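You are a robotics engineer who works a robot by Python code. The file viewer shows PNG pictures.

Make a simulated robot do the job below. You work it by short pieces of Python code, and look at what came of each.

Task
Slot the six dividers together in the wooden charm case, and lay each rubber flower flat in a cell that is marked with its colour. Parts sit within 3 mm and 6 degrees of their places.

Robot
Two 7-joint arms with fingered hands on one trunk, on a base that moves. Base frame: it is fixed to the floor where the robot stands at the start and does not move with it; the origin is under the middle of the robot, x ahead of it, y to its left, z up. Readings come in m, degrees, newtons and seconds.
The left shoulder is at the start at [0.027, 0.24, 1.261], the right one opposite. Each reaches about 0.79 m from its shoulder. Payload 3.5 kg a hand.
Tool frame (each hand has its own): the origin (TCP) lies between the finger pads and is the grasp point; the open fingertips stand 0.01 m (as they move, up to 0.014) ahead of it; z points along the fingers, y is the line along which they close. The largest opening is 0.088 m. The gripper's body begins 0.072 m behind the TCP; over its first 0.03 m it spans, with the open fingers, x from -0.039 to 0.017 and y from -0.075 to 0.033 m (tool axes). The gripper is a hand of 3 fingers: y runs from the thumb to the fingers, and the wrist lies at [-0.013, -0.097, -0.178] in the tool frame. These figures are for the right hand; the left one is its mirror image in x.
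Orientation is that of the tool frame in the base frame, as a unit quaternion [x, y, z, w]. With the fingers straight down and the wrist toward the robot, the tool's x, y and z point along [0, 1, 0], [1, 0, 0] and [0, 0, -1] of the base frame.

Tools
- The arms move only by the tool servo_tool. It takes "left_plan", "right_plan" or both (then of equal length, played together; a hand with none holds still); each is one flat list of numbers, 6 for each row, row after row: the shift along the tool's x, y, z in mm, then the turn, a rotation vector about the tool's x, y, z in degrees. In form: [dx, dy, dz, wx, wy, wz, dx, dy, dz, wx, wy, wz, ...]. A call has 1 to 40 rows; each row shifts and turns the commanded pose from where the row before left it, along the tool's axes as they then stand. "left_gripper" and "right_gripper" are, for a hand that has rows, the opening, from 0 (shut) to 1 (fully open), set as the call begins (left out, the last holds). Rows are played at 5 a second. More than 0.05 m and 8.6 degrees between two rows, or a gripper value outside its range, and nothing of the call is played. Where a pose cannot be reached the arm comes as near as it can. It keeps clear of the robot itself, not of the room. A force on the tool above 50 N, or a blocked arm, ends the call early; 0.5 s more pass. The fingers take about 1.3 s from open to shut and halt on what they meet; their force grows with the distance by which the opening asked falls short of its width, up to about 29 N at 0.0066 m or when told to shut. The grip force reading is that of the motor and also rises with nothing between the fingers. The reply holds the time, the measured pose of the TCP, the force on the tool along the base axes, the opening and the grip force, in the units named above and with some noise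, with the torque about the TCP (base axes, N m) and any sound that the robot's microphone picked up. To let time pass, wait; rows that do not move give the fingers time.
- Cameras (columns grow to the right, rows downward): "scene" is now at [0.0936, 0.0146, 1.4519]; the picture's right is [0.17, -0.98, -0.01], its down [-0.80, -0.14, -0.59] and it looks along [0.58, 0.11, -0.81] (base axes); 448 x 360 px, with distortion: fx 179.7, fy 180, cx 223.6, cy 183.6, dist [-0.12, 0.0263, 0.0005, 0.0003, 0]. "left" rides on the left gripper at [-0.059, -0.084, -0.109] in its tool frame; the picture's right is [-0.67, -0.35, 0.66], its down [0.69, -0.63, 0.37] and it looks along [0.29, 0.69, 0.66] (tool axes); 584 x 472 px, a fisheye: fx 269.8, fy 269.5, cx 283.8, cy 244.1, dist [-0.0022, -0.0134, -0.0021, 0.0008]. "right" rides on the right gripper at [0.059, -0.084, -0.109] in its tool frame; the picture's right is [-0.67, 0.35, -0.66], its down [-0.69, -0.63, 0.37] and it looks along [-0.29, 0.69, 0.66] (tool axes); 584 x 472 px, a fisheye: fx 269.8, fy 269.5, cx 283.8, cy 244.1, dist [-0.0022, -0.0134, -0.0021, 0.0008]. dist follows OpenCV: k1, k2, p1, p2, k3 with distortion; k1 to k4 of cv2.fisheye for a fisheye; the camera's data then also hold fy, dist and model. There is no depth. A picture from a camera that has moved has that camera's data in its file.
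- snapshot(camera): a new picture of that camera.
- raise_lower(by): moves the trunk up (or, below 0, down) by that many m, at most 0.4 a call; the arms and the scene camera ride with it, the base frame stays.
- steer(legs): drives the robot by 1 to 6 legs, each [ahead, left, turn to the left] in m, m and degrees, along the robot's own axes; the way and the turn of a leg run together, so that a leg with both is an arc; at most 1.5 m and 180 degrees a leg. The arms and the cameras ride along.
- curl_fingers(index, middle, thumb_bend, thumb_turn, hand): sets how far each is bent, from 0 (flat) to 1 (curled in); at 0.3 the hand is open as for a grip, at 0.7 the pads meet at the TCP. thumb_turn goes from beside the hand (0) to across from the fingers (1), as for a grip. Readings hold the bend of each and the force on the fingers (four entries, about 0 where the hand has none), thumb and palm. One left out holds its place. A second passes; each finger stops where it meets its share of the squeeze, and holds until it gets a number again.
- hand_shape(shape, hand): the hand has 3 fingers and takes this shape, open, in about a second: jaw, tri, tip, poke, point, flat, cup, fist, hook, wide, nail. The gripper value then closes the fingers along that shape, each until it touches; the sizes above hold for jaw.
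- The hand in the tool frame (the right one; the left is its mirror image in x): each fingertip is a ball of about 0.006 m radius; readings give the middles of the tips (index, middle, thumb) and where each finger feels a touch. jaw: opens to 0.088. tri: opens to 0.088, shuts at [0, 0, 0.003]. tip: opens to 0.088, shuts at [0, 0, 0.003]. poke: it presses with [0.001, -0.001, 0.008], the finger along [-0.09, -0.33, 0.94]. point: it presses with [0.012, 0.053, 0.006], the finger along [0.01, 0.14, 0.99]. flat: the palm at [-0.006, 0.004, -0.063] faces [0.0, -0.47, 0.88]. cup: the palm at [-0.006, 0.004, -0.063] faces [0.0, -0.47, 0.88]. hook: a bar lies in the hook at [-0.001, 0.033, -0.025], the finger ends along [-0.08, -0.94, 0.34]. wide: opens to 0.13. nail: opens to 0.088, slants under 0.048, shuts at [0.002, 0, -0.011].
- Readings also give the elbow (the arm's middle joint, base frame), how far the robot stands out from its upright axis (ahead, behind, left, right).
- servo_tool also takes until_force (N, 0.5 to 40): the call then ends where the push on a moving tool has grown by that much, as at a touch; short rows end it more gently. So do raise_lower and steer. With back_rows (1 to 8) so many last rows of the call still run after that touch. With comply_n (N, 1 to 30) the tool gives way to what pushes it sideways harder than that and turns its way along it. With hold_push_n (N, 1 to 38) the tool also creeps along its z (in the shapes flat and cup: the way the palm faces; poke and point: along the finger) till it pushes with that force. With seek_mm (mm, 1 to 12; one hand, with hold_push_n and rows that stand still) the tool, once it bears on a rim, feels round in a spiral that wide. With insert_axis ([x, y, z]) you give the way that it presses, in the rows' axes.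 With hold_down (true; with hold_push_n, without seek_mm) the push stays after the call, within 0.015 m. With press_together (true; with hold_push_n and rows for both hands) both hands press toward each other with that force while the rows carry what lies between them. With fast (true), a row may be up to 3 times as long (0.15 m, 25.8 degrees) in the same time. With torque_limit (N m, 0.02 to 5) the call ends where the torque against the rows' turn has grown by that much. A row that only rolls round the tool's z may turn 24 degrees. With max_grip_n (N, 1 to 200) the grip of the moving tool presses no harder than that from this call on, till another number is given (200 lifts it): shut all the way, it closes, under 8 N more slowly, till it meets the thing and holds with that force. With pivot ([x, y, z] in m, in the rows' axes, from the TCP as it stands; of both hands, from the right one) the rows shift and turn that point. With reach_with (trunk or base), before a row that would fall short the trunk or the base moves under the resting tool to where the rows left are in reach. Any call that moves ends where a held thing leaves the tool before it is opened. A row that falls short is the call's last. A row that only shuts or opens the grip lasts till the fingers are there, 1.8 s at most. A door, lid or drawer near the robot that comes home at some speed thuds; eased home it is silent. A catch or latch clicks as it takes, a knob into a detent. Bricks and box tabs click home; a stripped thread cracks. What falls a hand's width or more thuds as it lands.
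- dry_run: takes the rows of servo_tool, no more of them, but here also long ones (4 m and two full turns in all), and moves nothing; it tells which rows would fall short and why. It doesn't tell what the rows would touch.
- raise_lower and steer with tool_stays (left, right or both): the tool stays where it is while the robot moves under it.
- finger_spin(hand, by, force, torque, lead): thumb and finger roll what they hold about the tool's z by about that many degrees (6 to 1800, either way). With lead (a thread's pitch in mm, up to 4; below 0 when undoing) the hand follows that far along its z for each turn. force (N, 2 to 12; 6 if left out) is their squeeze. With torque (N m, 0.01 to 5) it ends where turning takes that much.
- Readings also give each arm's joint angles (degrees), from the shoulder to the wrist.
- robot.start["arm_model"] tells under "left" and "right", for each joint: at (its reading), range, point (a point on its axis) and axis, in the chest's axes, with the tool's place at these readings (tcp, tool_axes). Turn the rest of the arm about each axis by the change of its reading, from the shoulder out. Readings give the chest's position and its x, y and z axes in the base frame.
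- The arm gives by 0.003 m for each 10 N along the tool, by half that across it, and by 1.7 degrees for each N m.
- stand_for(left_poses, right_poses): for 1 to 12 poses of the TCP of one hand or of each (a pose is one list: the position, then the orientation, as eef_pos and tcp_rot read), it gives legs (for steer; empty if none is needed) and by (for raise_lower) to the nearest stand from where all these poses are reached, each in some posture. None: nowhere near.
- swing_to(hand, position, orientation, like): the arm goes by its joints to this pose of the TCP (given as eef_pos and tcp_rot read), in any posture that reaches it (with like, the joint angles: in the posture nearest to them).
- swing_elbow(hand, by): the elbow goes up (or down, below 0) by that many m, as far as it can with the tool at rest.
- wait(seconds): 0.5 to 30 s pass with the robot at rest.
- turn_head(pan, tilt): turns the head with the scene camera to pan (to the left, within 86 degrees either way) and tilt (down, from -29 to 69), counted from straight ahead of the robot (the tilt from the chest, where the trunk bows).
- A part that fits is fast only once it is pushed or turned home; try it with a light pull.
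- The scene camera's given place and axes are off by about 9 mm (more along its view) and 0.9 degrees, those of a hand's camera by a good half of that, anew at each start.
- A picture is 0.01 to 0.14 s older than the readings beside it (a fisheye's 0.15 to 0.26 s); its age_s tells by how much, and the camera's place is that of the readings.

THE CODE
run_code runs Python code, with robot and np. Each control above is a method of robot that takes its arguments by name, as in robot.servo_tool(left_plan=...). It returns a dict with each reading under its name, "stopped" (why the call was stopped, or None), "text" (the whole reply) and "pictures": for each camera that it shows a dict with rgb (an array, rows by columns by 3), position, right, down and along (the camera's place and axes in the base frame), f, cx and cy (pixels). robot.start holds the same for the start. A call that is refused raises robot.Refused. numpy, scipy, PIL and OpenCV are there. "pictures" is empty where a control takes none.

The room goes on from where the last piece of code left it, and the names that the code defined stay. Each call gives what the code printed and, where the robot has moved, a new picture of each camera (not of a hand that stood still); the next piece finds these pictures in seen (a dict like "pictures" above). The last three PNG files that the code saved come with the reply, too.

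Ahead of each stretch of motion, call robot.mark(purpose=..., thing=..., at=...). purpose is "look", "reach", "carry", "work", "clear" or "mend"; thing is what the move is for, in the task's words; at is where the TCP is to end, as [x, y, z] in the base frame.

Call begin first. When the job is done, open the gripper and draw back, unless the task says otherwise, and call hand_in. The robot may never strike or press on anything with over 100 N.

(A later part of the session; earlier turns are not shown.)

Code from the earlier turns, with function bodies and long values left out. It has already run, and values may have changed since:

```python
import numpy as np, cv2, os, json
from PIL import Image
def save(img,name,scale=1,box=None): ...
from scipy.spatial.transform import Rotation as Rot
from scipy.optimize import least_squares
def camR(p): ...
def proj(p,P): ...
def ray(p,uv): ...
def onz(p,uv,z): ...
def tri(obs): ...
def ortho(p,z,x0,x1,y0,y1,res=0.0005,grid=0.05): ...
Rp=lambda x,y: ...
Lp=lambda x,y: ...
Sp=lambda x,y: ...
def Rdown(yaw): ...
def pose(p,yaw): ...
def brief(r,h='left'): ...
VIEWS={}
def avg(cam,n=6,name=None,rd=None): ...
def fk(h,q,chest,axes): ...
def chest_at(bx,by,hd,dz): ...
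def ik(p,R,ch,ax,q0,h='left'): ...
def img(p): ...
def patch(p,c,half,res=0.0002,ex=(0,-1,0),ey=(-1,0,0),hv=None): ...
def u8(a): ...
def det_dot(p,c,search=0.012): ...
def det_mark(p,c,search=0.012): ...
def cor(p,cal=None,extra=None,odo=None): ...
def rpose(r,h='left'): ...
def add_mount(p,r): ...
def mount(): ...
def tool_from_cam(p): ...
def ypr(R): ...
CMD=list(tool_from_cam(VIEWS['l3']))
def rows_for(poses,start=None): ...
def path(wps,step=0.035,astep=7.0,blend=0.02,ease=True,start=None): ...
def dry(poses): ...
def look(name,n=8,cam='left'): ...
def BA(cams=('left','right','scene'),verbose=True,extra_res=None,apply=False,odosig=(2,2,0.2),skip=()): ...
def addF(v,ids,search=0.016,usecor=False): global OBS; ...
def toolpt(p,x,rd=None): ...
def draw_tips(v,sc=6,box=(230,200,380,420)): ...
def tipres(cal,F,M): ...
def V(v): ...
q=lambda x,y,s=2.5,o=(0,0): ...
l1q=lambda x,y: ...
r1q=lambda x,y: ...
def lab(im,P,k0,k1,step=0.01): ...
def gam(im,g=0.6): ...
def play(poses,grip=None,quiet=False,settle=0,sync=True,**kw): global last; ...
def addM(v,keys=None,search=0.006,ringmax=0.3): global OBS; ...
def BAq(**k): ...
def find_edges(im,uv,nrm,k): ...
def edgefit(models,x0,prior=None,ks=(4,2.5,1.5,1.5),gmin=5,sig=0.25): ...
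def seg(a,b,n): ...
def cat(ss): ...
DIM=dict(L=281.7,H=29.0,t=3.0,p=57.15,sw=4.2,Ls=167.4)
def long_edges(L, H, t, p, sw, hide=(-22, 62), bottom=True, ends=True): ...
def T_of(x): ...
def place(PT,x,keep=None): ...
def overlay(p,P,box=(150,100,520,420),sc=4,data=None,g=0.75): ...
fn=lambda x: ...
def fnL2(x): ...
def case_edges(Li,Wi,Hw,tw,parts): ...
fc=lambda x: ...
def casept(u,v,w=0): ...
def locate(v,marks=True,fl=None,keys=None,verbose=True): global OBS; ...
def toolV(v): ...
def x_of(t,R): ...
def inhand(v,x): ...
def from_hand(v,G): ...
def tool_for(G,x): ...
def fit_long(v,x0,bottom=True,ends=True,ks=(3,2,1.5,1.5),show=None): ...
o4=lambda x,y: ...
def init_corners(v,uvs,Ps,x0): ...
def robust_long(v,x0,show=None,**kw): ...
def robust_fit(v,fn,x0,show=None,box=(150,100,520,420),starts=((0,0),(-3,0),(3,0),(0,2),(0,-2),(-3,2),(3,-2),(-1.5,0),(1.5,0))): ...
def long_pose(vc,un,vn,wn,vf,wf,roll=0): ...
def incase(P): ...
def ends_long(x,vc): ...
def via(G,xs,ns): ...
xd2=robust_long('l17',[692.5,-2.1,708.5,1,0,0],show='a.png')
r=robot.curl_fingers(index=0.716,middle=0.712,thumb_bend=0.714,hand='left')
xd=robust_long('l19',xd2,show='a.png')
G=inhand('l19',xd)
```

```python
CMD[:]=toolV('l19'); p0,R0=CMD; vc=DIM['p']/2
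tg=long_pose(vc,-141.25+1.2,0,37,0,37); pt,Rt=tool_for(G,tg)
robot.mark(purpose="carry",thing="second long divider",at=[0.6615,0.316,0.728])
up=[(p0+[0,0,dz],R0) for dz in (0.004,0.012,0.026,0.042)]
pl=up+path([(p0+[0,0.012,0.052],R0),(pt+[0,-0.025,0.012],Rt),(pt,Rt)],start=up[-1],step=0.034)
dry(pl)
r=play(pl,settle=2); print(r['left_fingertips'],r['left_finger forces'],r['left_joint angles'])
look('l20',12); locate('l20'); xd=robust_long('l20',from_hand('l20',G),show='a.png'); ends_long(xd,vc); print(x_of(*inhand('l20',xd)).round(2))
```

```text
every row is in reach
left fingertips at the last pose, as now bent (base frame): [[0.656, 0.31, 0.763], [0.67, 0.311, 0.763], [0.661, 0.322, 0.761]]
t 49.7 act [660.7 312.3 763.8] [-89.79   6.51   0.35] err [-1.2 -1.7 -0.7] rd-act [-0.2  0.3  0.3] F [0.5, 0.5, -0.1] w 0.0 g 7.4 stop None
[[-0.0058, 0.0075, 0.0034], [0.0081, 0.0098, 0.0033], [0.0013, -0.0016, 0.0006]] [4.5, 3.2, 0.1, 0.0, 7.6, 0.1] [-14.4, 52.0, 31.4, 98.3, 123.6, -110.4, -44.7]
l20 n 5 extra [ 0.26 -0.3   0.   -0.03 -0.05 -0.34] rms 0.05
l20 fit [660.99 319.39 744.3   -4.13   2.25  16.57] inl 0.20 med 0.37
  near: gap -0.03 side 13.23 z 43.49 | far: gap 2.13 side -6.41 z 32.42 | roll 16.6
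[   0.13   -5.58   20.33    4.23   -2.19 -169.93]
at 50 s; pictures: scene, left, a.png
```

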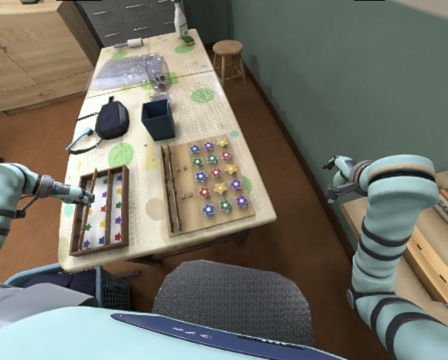

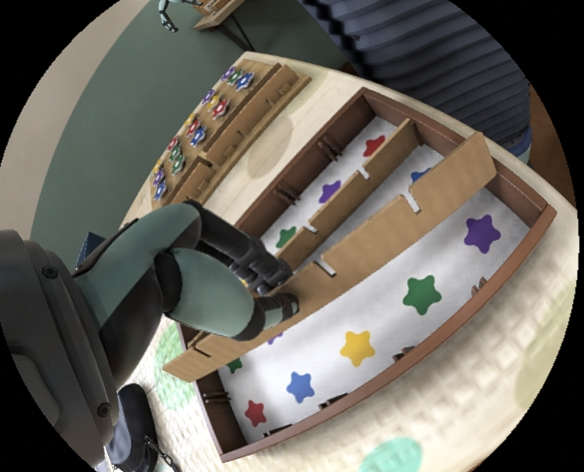

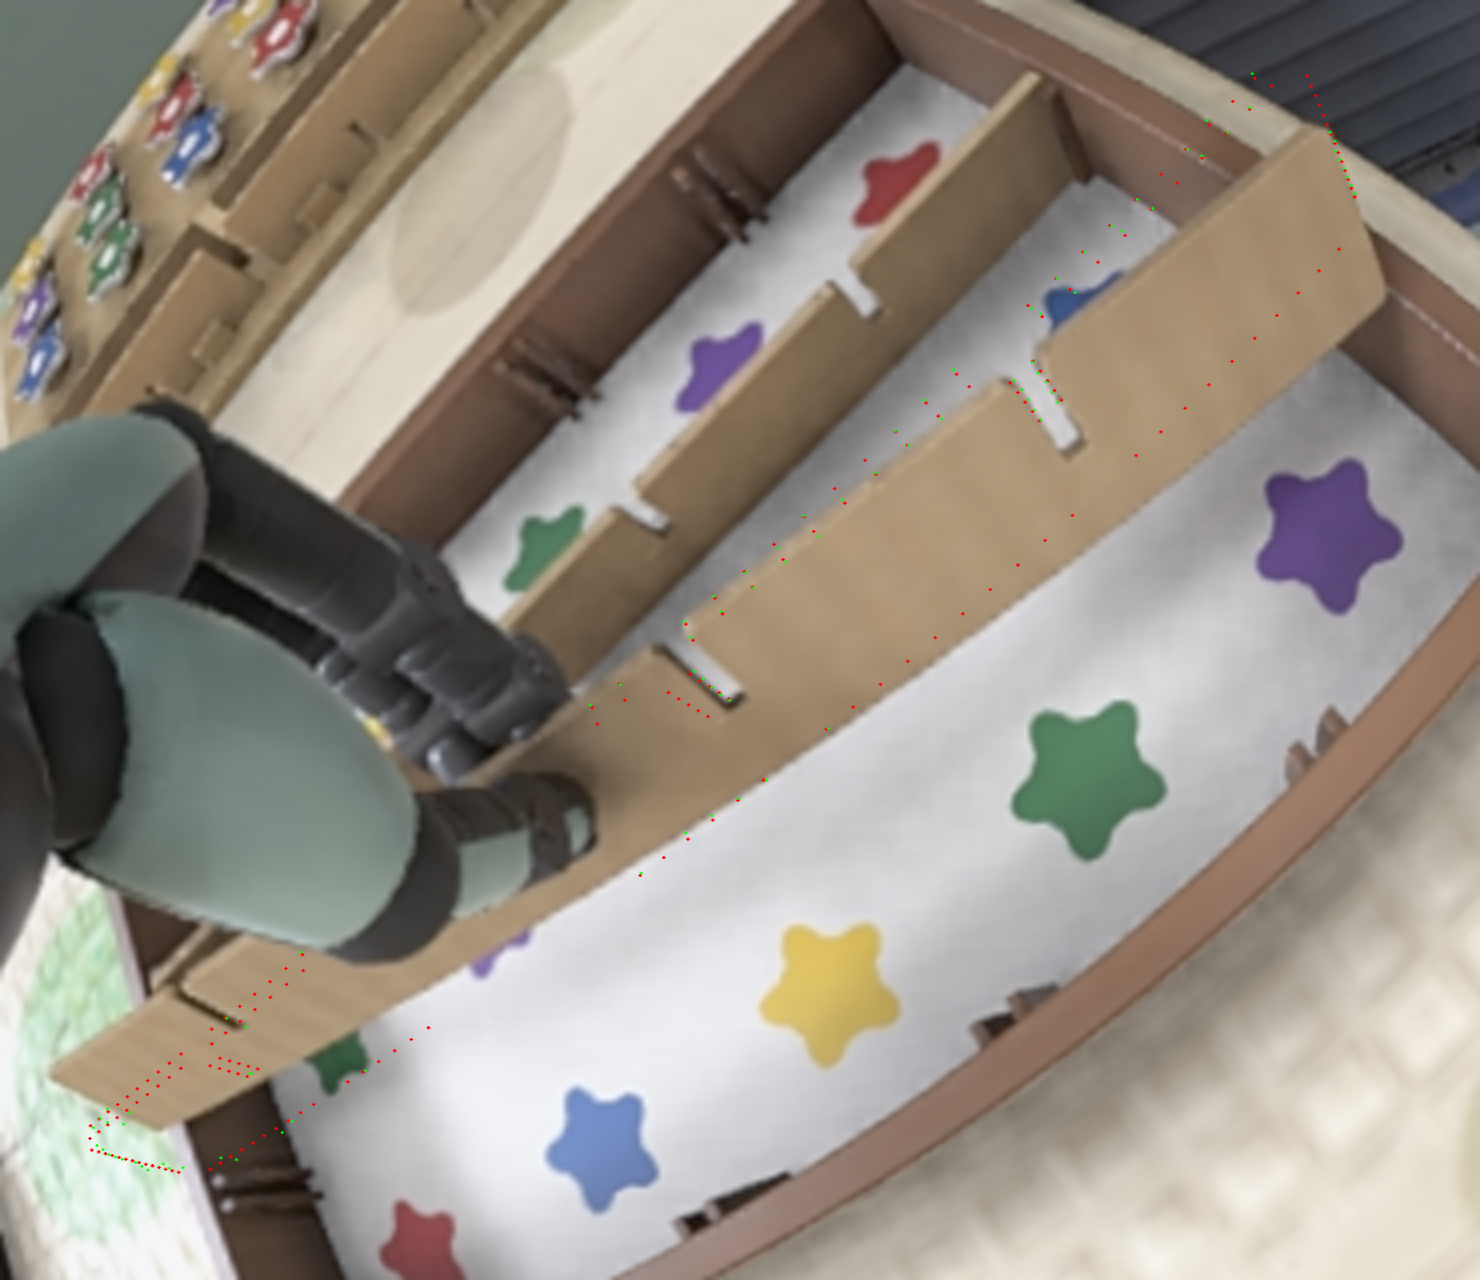

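```python
print(r['left_bend'])
h=DIM['L']/2
def init_corners(v,uvs,Ps,x0,w=15):
    Ps=np.array(Ps,float)
    s=least_squares(lambda x:np.concatenate([(proj(V(v),place((Ps,Ps),x)[0])-np.array(uvs)).ravel(),[(x[5]-x0[5])/w]]),x0); print(s.x.round(2),s.fun.round(1)); return s.x
x0=init_corners('l20',[o4(1330,134),o4(1388,295),o4(52,1076),o4(158,1130)],[[-h,1.5,29.6],[-h,1.5,0],[h,1.5,29.6],[h,1.5,0]],tg)
xd=robust_long('l20',x0,show='a.png'); ends_long(xd,vc); print(x_of(*inhand('l20',xd)).round(2))
```

```text
[0.67, 0.67, 0.73, 1.0]
[658.69 315.93 739.12  -7.12  -3.    24.18] [ 0.3 -0.4 -0.4  0.5 -0.7 -0.1  0.8  0.   1.6]
l20 fit [661.68 316.95 742.19  -7.71  -1.42  25.93] inl 0.65 med 0.20
  near: gap 1.49 side 19.55 z 32.34 | far: gap 2.26 side -17.59 z 39.33 | roll 25.9
[   0.81   -2.92   22.17    7.38    1.87 -160.54]
at 50 s; pictures: a.png
```

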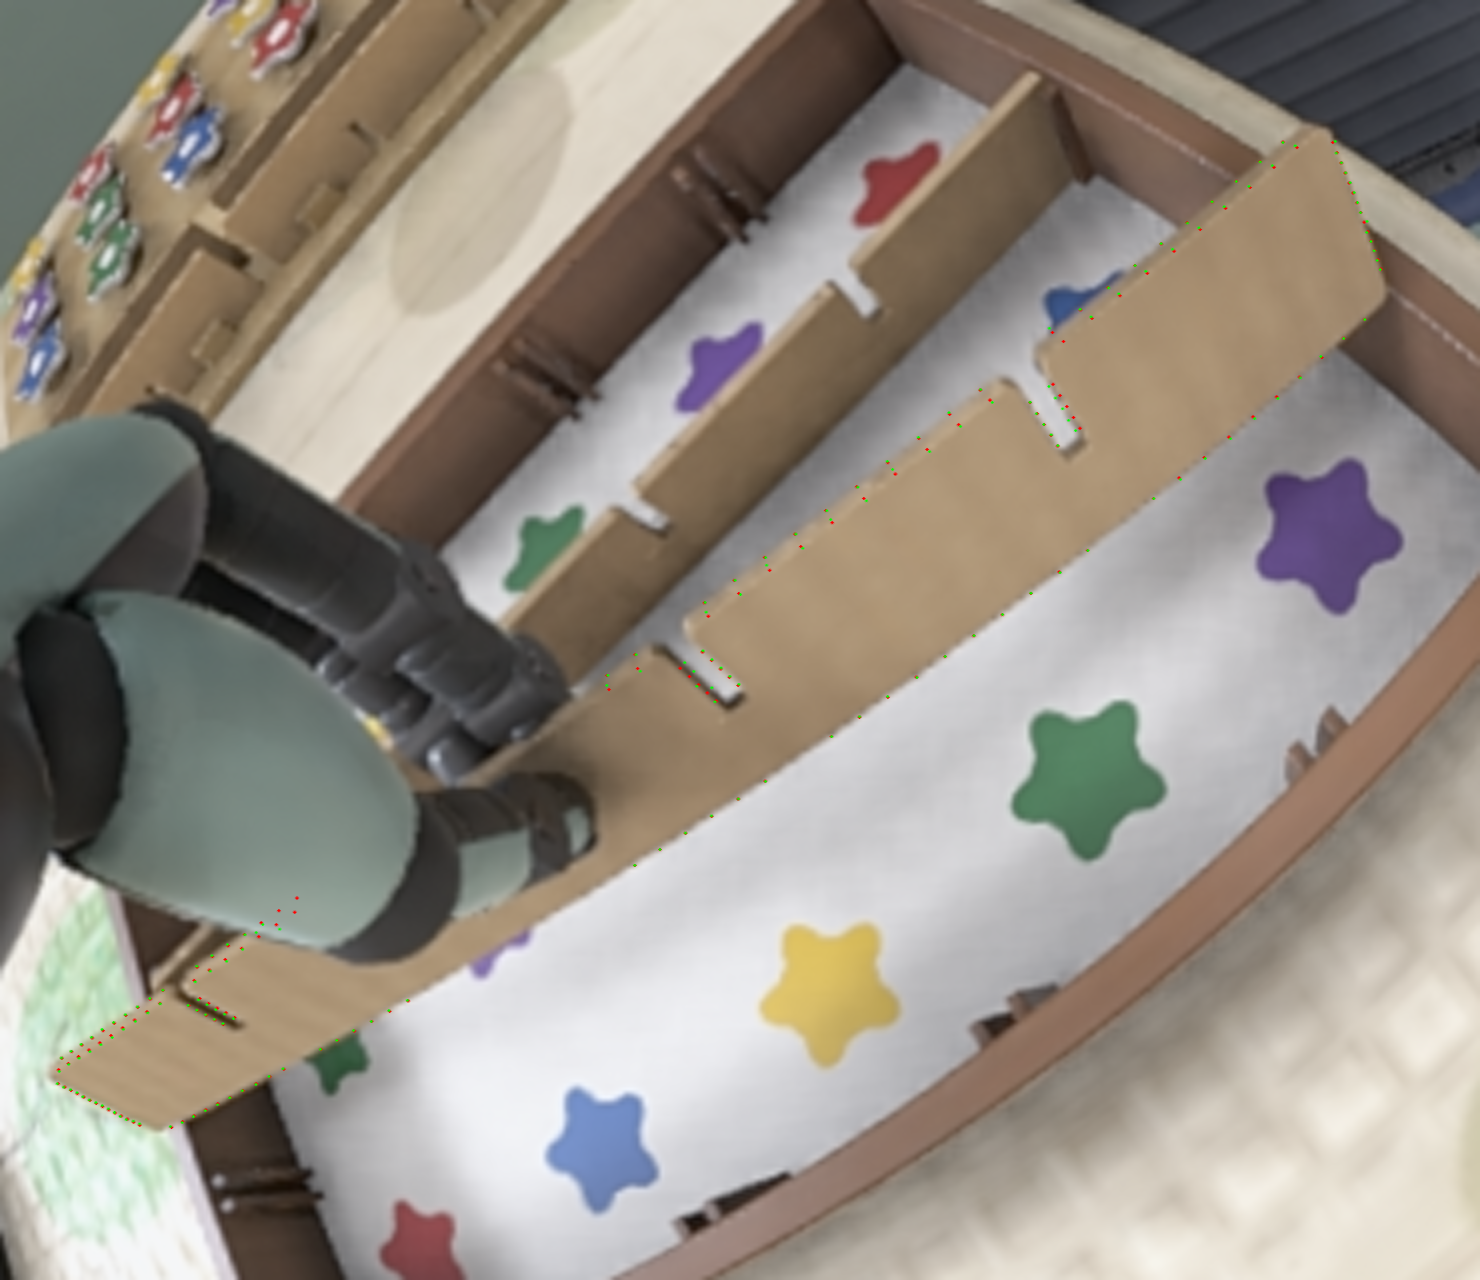

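```python
CMD[:]=toolV('l20')
Gn=(np.array([0.8,-2.3,22.0])*1e-3,Rot.from_euler('ZYX',[1.5,0.3,-172],degrees=True).as_matrix())
tg=long_pose(vc,-141.25+1.2,0,37,0,37)
pl=path([tool_for(Gn,tg)],astep=4,ease=False)
r=play(pl,grip=0,settle=2); print(r['left_fingertips'],r['left_finger forces'],r['left_shape'],r['left_bend'])
look('l21',12); locate('l21'); xd=robust_long('l21',from_hand('l21',Gn),show='a.png'); ends_long(xd,vc); print(x_of(*inhand('l21',xd)).round(2))
```

```text
t 51.1 act [661.4 319.  765.5] [-88.36  -7.7   -0.65] err [-0.7  2.3 -0. ] rd-act [ 0.5 -0.1  0.4] F [-0.3, 0.1, 0.3] w 0.0005 g 29.1 stop None
[[-0.0051, 0.0027, 0.0028], [0.0106, 0.0106, 0.0043], [0.0047, -0.0008, -0.0009]] [14.7, 13.8, 0.0, 0.0, 28.3, 0.0] jaw [0.71, 0.65, 0.7, 1.0]
l21 n 3 extra [ 0.68 -0.01 -0.13 -0.03 -0.26 -0.33] rms 0.03
l21 fit [663.96 314.03 736.6   -4.02   0.87   1.2 ] inl 0.17 med 0.30
  near: gap 2.85 side 7.63 z 32.38 | far: gap -0.97 side -11.51 z 28.12 | roll 1.2
[   2.13    0.67   29.39    5.14   -1.18 -171.07]
at 51 s; pictures: scene, left, a.png
```

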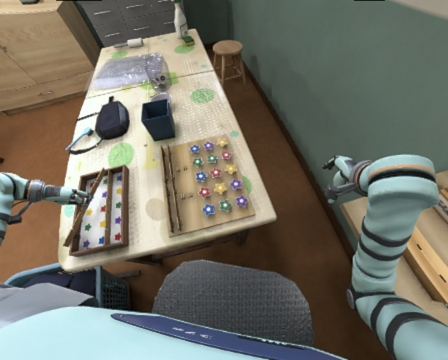

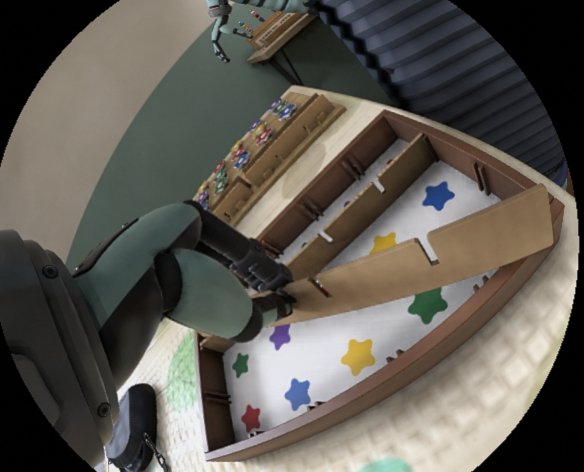

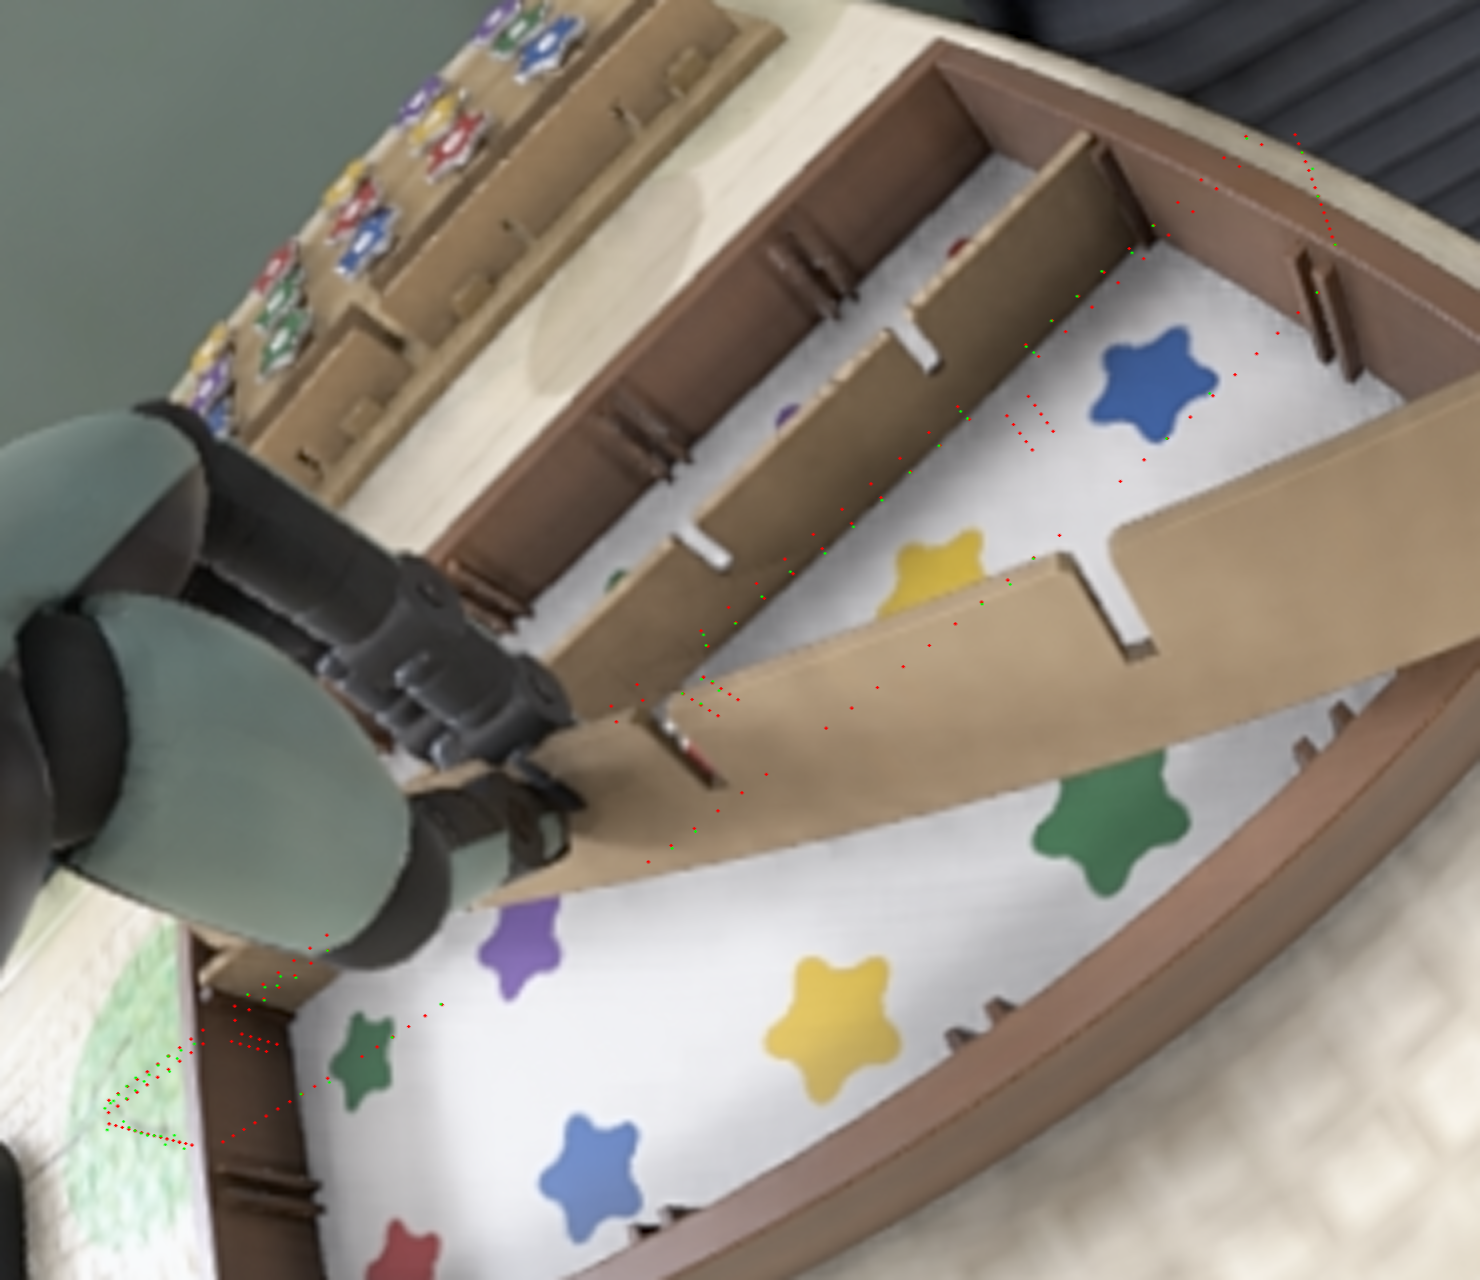

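```python
pch=DIM['p']
x0=init_corners('l21',[(546,186),(553,246),o4(1125,662),o4(1153,650),o4(716,786),o4(480,907)],[[-h,1.5,29.6],[-h,1.5,0],[-1.5*pch+1.9,1.5,14.5],[-1.5*pch-1.9,1.5,14.5],[-.5*pch+1.9,1.5,14.5],[30,1.5,0]][:5]+[[25,1.5,0]],[662,318,745,-25,0,15],w=30)
x0=init_corners('l21',[(546,186),(553,246),o4(1125,662),o4(1153,650),o4(716,786)],[[-h,1.5,29.6],[-h,1.5,0],[-1.5*pch+1.9,1.5,14.5],[-1.5*pch-1.9,1.5,14.5],[-.5*pch+1.9,1.5,14.5]],x0,w=30)
def near_long(v,x0,show=None,umax=-14,far=None,box=(150,100,584,420)):
    E=long_edges(DIM['L'],DIM['H'],DIM['t'],DIM['p'],DIM['sw']); P_=E[0]
    keep=(P_[:,0]<umax)|((P_[:,2]<1)&(P_[:,0]<umax+25))
    if far is not None: keep|=P_[:,0]>far
    return robust_fit(v,lambda x:place(E,x,keep),x0,show,box=box)
xd=near_long('l21',x0,'a.png'); ends_long(xd,vc); G=inhand('l21',xd); print(x_of(*G).round(2))
r=robot.wait(seconds=0.5); last=r; print(r['time'],r['left_fingertips'],r['left_finger forces'],r['left_bend'])
look('l22',12); locate('l22'); xd=near_long('l22',xd,'b.png'); ends_long(xd,vc); G=inhand('l22',xd); print(x_of(*G).round(2))
```

```text
[667.11 323.13 749.29 -27.84  -0.03  22.47] [-1.  -0.1 -0.7  0.7  1.2 -0.4  2.4 -0.1 -4.6  0.3  2.6 -0.3  0.2]
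[664.9  319.8  743.09 -29.92   3.89  18.76] [-0.9  0.4  0.8 -0.5 -0.2  0.2  0.9  0.5 -0.6 -0.6 -0.1]
l21 fit [665.83 321.64 744.71 -28.63   2.99  17.85] inl 0.62 med 0.23
  near: gap 21.58 side 72.71 z 45.70 | far: gap 14.07 side -61.37 z 31.03 | roll 17.8
[   4.1    -5.73   20.32   29.31   -6.47 -155.22]
51.6 [[-0.0051, 0.0027, 0.0028], [0.0106, 0.0106, 0.0043], [0.0039, -0.0013, -0.0001]] [16.5, 12.6, 0.0, 0.0, 29.0, 0.0] [0.71, 0.66, 0.7, 1.0]
l22 n 3 extra [ 0.41 -0.46 -0.   -0.04 -0.08 -0.23] rms 0.02
l22 fit [662.78 318.16 740.36 -30.32   7.76  23.25] inl 0.19 med 0.23
  near: gap 21.53 side 72.30 z 53.00 | far: gap 20.09 side -67.92 z 15.03 | roll 23.2
[   1.37   -3.19   25.06   30.53  -11.26 -149.79]
at 52 s; pictures: scene, a.png, b.png
```

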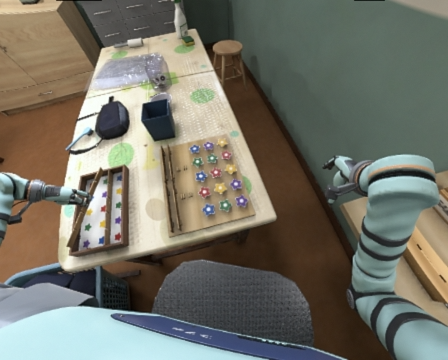

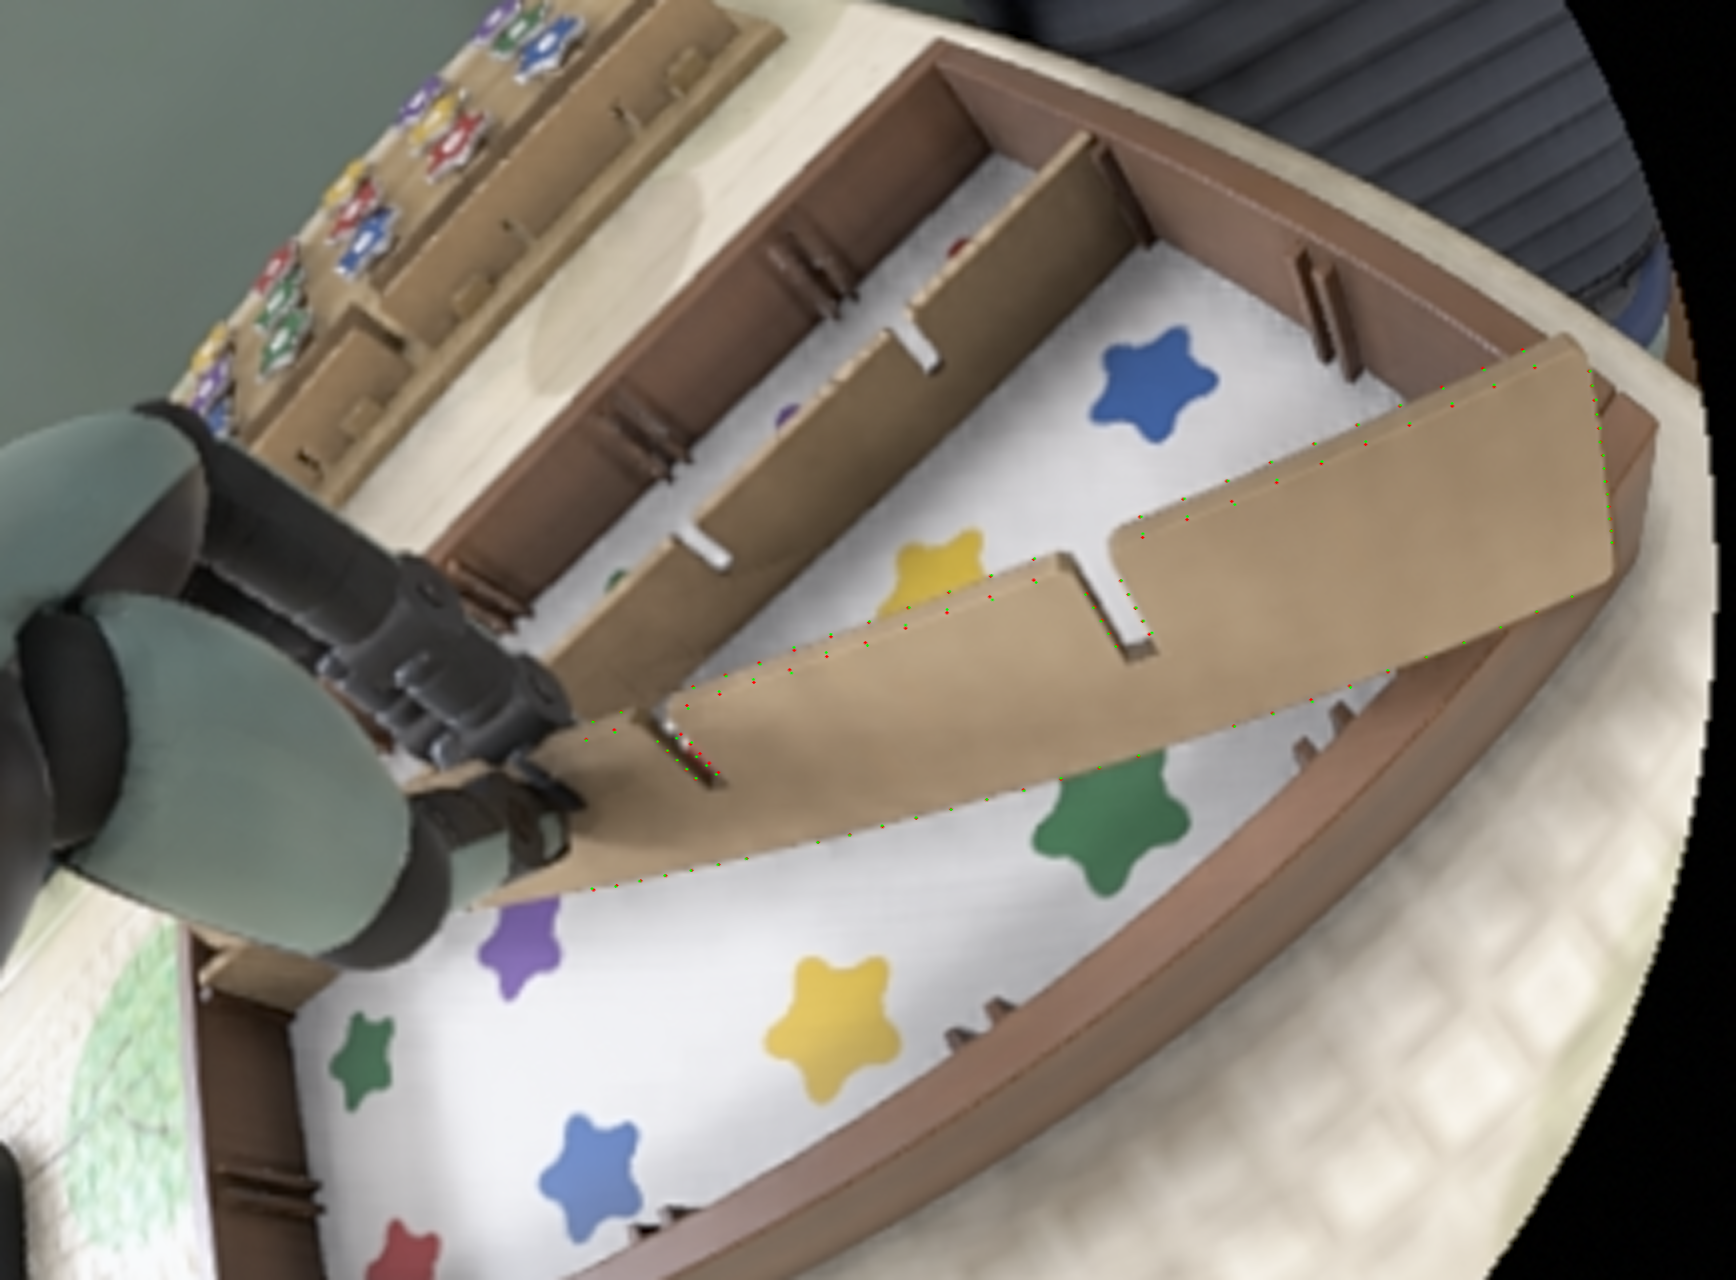

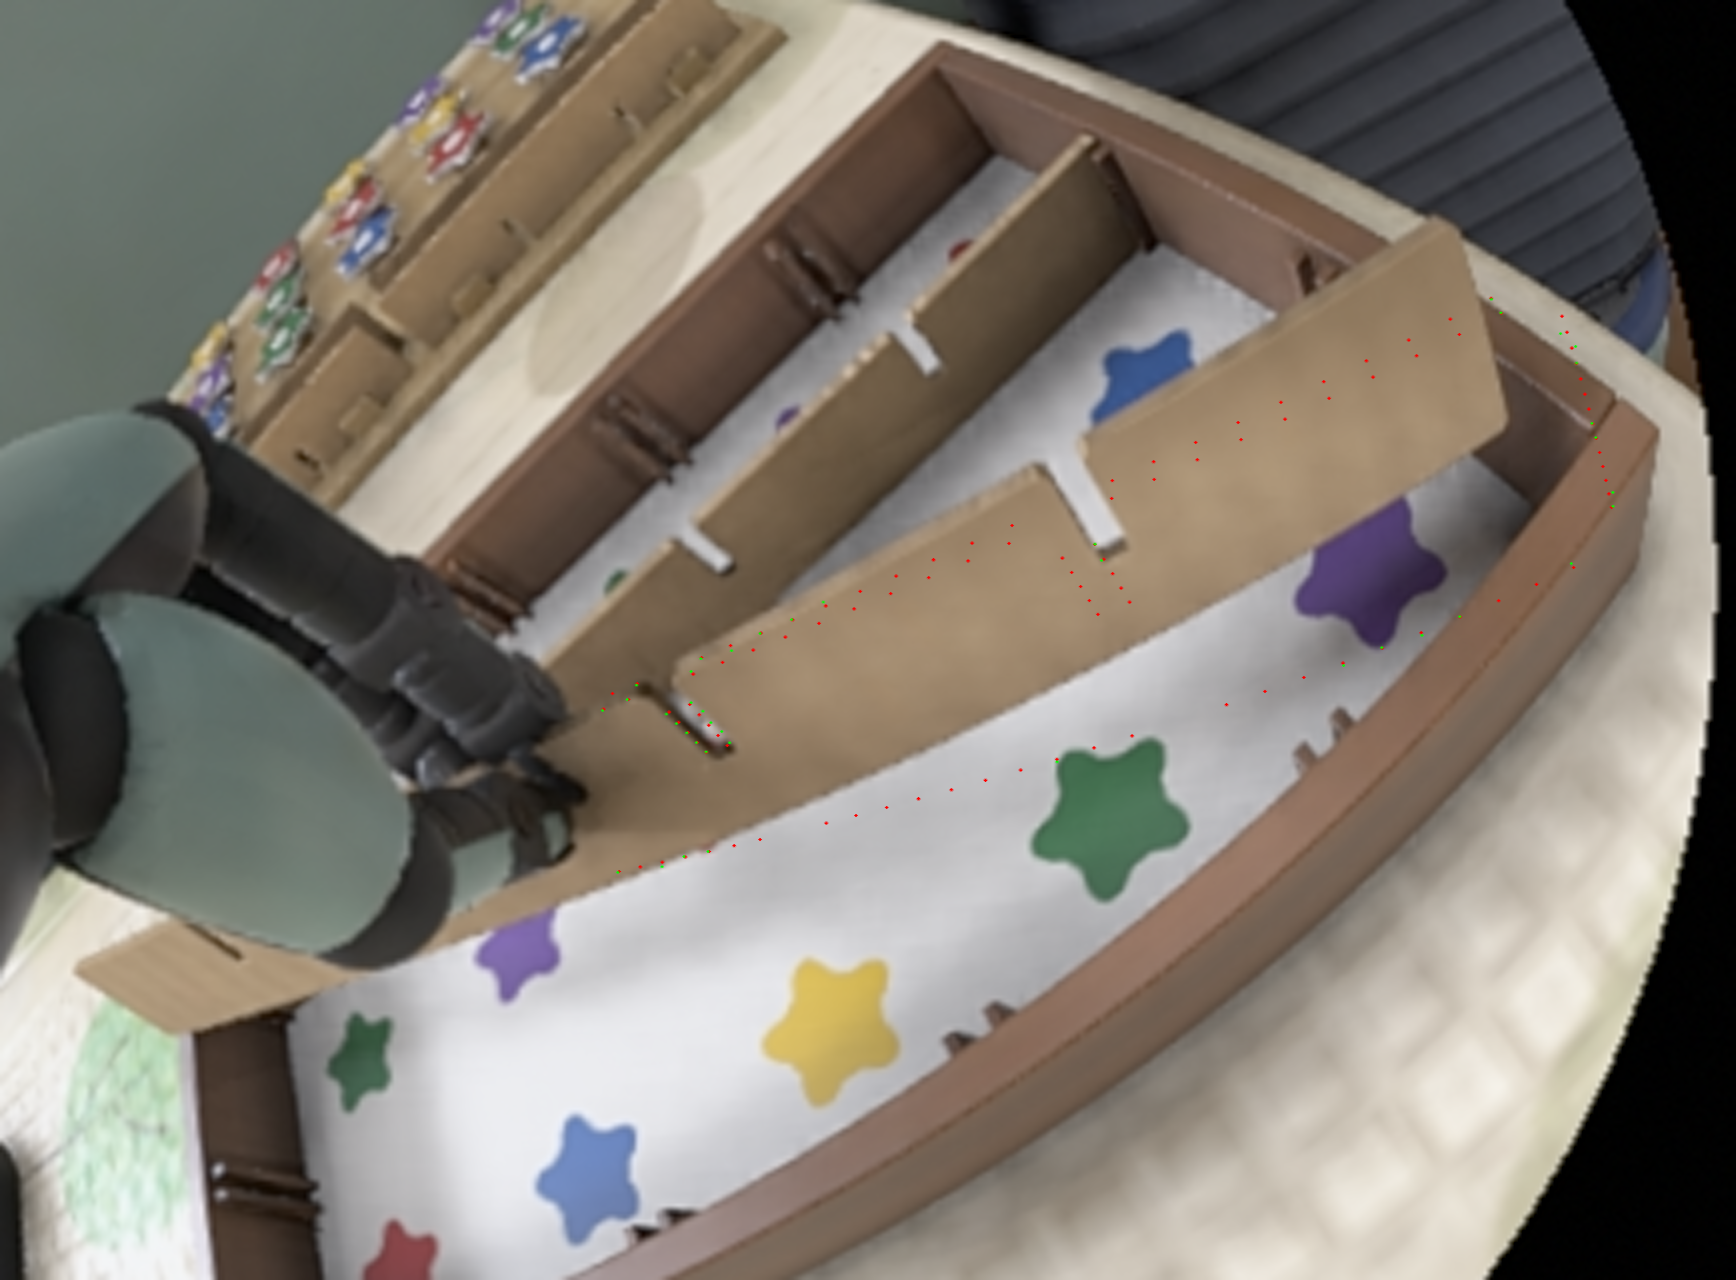

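```python
def coarse(v,E,keepfn,x0,yr=12,pr=5,rr=10,pivot=(0,0,18),ntop=4,xr=(0,)):
    p=V(v); im=cv2.GaussianBlur(img(p),(0,0),1.6)
    gx=cv2.Sobel(im,cv2.CV_32F,1,0)/8; gy=cv2.Sobel(im,cv2.CV_32F,0,1)/8
    keep=keepfn(E[0]); P,Tn=E[0][keep][::2]*1e-3,E[1][keep][::2]; pv=np.array(pivot)*1e-3
    t0,R0=T_of(x0); c0=t0+R0@pv; out=[]
    for dy in np.arange(-yr,yr+.01,1.0):
      for dp in np.arange(-pr,pr+.01,1.0):
        for dr in np.arange(-rr,rr+.01,5):
            R=Rot.from_euler('ZYX',np.array(x0[3:6])+[dy,dp,dr],degrees=True).as_matrix(); t=c0-R@pv
            Q=P@R.T+t; uv=proj(p,Q); tt=proj(p,Q+Tn@R.T*1e-4)-uv; tt/=np.linalg.norm(tt,axis=1)[:,None]
            ii=np.clip(np.round(uv[:,1]).astype(int),0,471); jj=np.clip(np.round(uv[:,0]).astype(int),0,583)
            g=np.linalg.norm(-tt[:,1:2]*gx[ii,jj]+tt[:,0:1]*gy[ii,jj],axis=1); gt=np.linalg.norm(tt[:,0:1]*gx[ii,jj]+tt[:,1:2]*gy[ii,jj],axis=1)
            out.append((np.minimum(np.maximum(g-2*gt,0),10).mean(),x_of(t,R)))
    out.sort(key=lambda a:-a[0]); sel=[]
    for s_,x in out:
        if all(np.abs((x-y)[3:6]/[1.5,1.5,6]).max()>1 for y in sel): sel.append(x)
        if len(sel)>=ntop: break
    return sel
def best_fit(v,fn,starts,show=None,box=(150,100,584,440),good=0.78):
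    best=None; p=V(v)
    for xs in starts:
        x,sd,m,data=edgefit([(p,fn)],xs,prior=lambda x:np.array([(x[5]-xs[5])/4]),ks=(7,5,3,2,1.5))
        tgp,n,ok,w=data[0]; e=np.abs(((proj(p,fn(x)[0])-tgp)*n).sum(1)); sc=((e<0.35)&ok).mean()
        if best is None or sc>best[0]: best=(sc,x,sd,m,data)
        if sc>good: break
    sc,x,sd,m,data=best; globals()['INL']=sc
    print(v,'fit',x.round(2),'inl %.2f med %.2f'%(sc,m))
    if show: Image.fromarray(overlay(p,fn(x)[0],box=box,data=data[0],sc=3.5)).save(show)
    return x
keep_long=lambda P_:~(((P_[:,2]>10)&(P_[:,0]>-14)&(P_[:,0]<48))|((P_[:,2]<10)&(P_[:,0]>5)&(P_[:,0]<50)))
def track_long(v,x0,show=None,yr=12,pr=5,rr=10,**kw):
    E=long_edges(DIM['L'],DIM['H'],DIM['t'],DIM['p'],DIM['sw'],**kw); keep=keep_long(E[0]); fn=lambda x:place(E,x,keep)
    x=best_fit(v,fn,[np.array(x0,float)],show)
    if INL<0.7: x=best_fit(v,fn,[x]+coarse(v,E,keep_long,x0,yr,pr,rr,ntop=8),show)
    return x
xd=track_long('l22',[664,320,744,-18,1,16]); ends_long(xd,vc); print(x_of(*inhand('l22',xd)).round(2))
r=robot.wait(seconds=1.0); last=r; print(r['time'],r['left_fingertips'],r['left_finger forces'],r['left_bend'])
look('l23',12); locate('l23'); xd=track_long('l23',xd,'a.png',yr=20); ends_long(xd,vc); G=inhand('l23',xd); print(x_of(*G).round(2))
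```

```text
l22 fit [665.6  320.36 744.24 -17.55  -0.29  16.25] inl 0.67 med 0.18
l22 fit [665.6  320.36 744.24 -17.55  -0.29  16.24] inl 0.68 med 0.18
  near: gap 10.59 side 46.52 z 37.18 | far: gap 3.53 side -37.74 z 38.60 | roll 16.2
[   4.2    -4.78   20.91   18.82   -1.67 -156.3 ]
52.6 [[-0.0045, 0.0042, 0.0043], [0.0116, 0.0082, 0.0027], [0.0025, -0.0022, 0.0002]] [17.9, 12.2, 0.0, 0.1, 29.9, 0.0] [0.7, 0.68, 0.7, 1.0]
l23 n 3 extra [ 0.25 -0.49  0.01 -0.05 -0.13 -0.2 ] rms 0.02
l23 fit [664.96 321.22 746.05 -18.29   1.27  19.24] inl 0.16 med 0.34
l23 fit [665.18 320.32 744.18 -10.21  -1.45  15.84] inl 0.77 med 0.13
  near: gap 5.93 side 28.99 z 34.27 | far: gap -0.29 side -20.28 z 41.39 | roll 15.8
[   3.79   -4.77   21.04   11.72    0.39 -156.52]
at 53 s; pictures: scene, a.png
```

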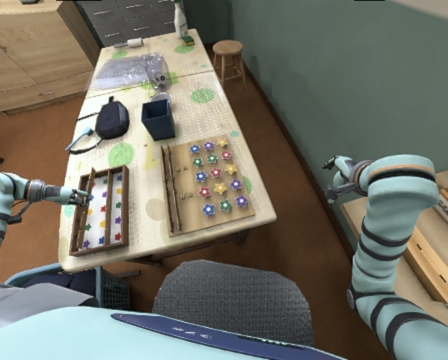

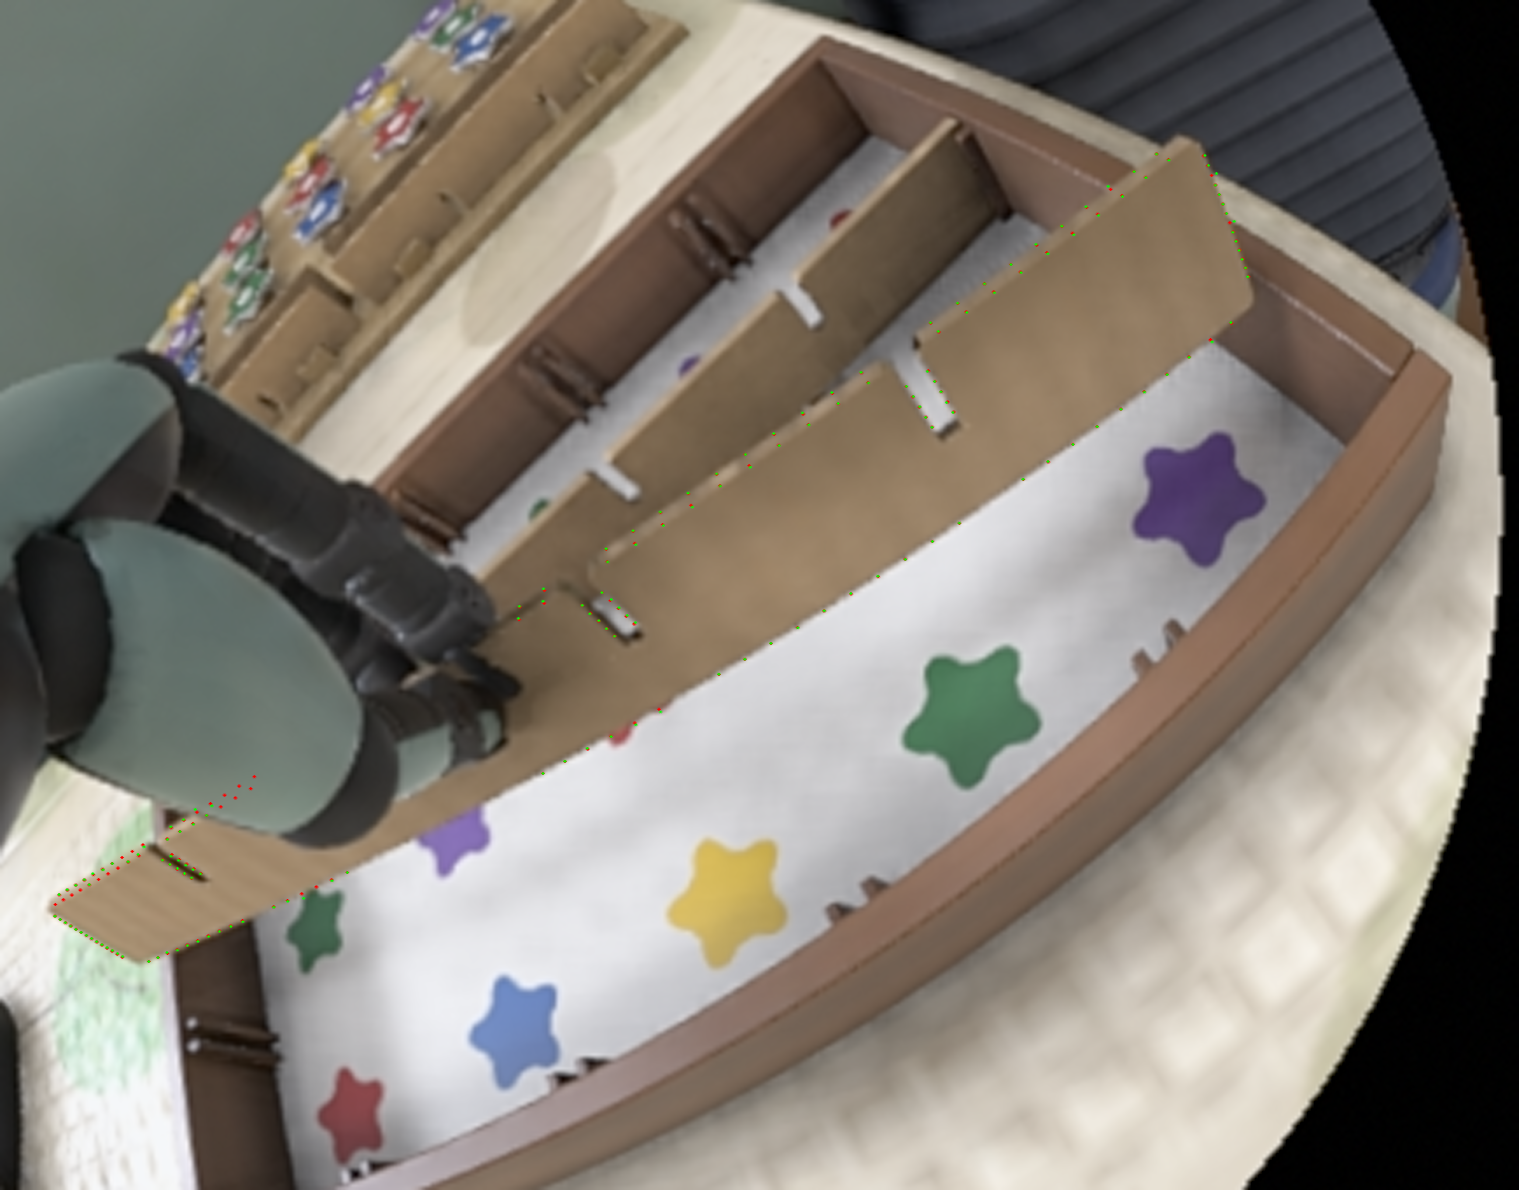

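```python
CMD[:]=toolV('l23'); robot.mark(purpose="carry",thing="second long divider",at=[0.659,0.319,0.728])
Gn=(np.array([3.0,-4.8,21.0])*1e-3,Rot.from_euler('ZYX',[4,0.8,-157.5],degrees=True).as_matrix())
tg=long_pose(vc,-141.25+1.2,0,38,0,38)
pl=path([tool_for(Gn,tg)],astep=2.5,ease=False); dry(pl)
r=play(pl,settle=3); print(r['left_fingertips'],r['left_finger forces'],r['left_bend'])
look('l24',12); locate('l24'); xd=track_long('l24',from_hand('l24',Gn),'a.png'); ends_long(xd,vc); G=inhand('l24',xd); print(x_of(*G).round(2))
```

```text
every row is in reach
left fingertips at the last pose, as now bent (base frame): [[0.655, 0.314, 0.764], [0.673, 0.312, 0.765], [0.662, 0.321, 0.765]]
t 54.5 act [660.6 319.6 765. ] [-85.43 -22.29  -2.78] err [ 0.3  0.2 -0.6] rd-act [-1.4 -0.1  1.3] F [0.7, 1.1, -0.2] w 0.0014 g 29.3 stop None
[[-0.0045, 0.0042, 0.0043], [0.0061, 0.008, 0.0029], [-0.0008, -0.002, -0.0001]] [17.5, 10.7, 0.0, 0.1, 27.5, 0.0] [0.7, 0.69, 0.7, 1.0]
l24 n 4 extra [-0.7  -0.22  0.59 -0.07  0.03 -0.12] rms 0.01
l24 fit [658.33 314.89 744.56   3.42  -0.95   0.44] inl 0.80 med 0.11
  near: gap -2.84 side -9.77 z 35.87 | far: gap 4.62 side 7.59 z 40.55 | roll 0.4
[  -0.58   -4.2    21.24    1.33    3.3  -157.14]
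at 55 s; pictures: scene, left, a.png
```

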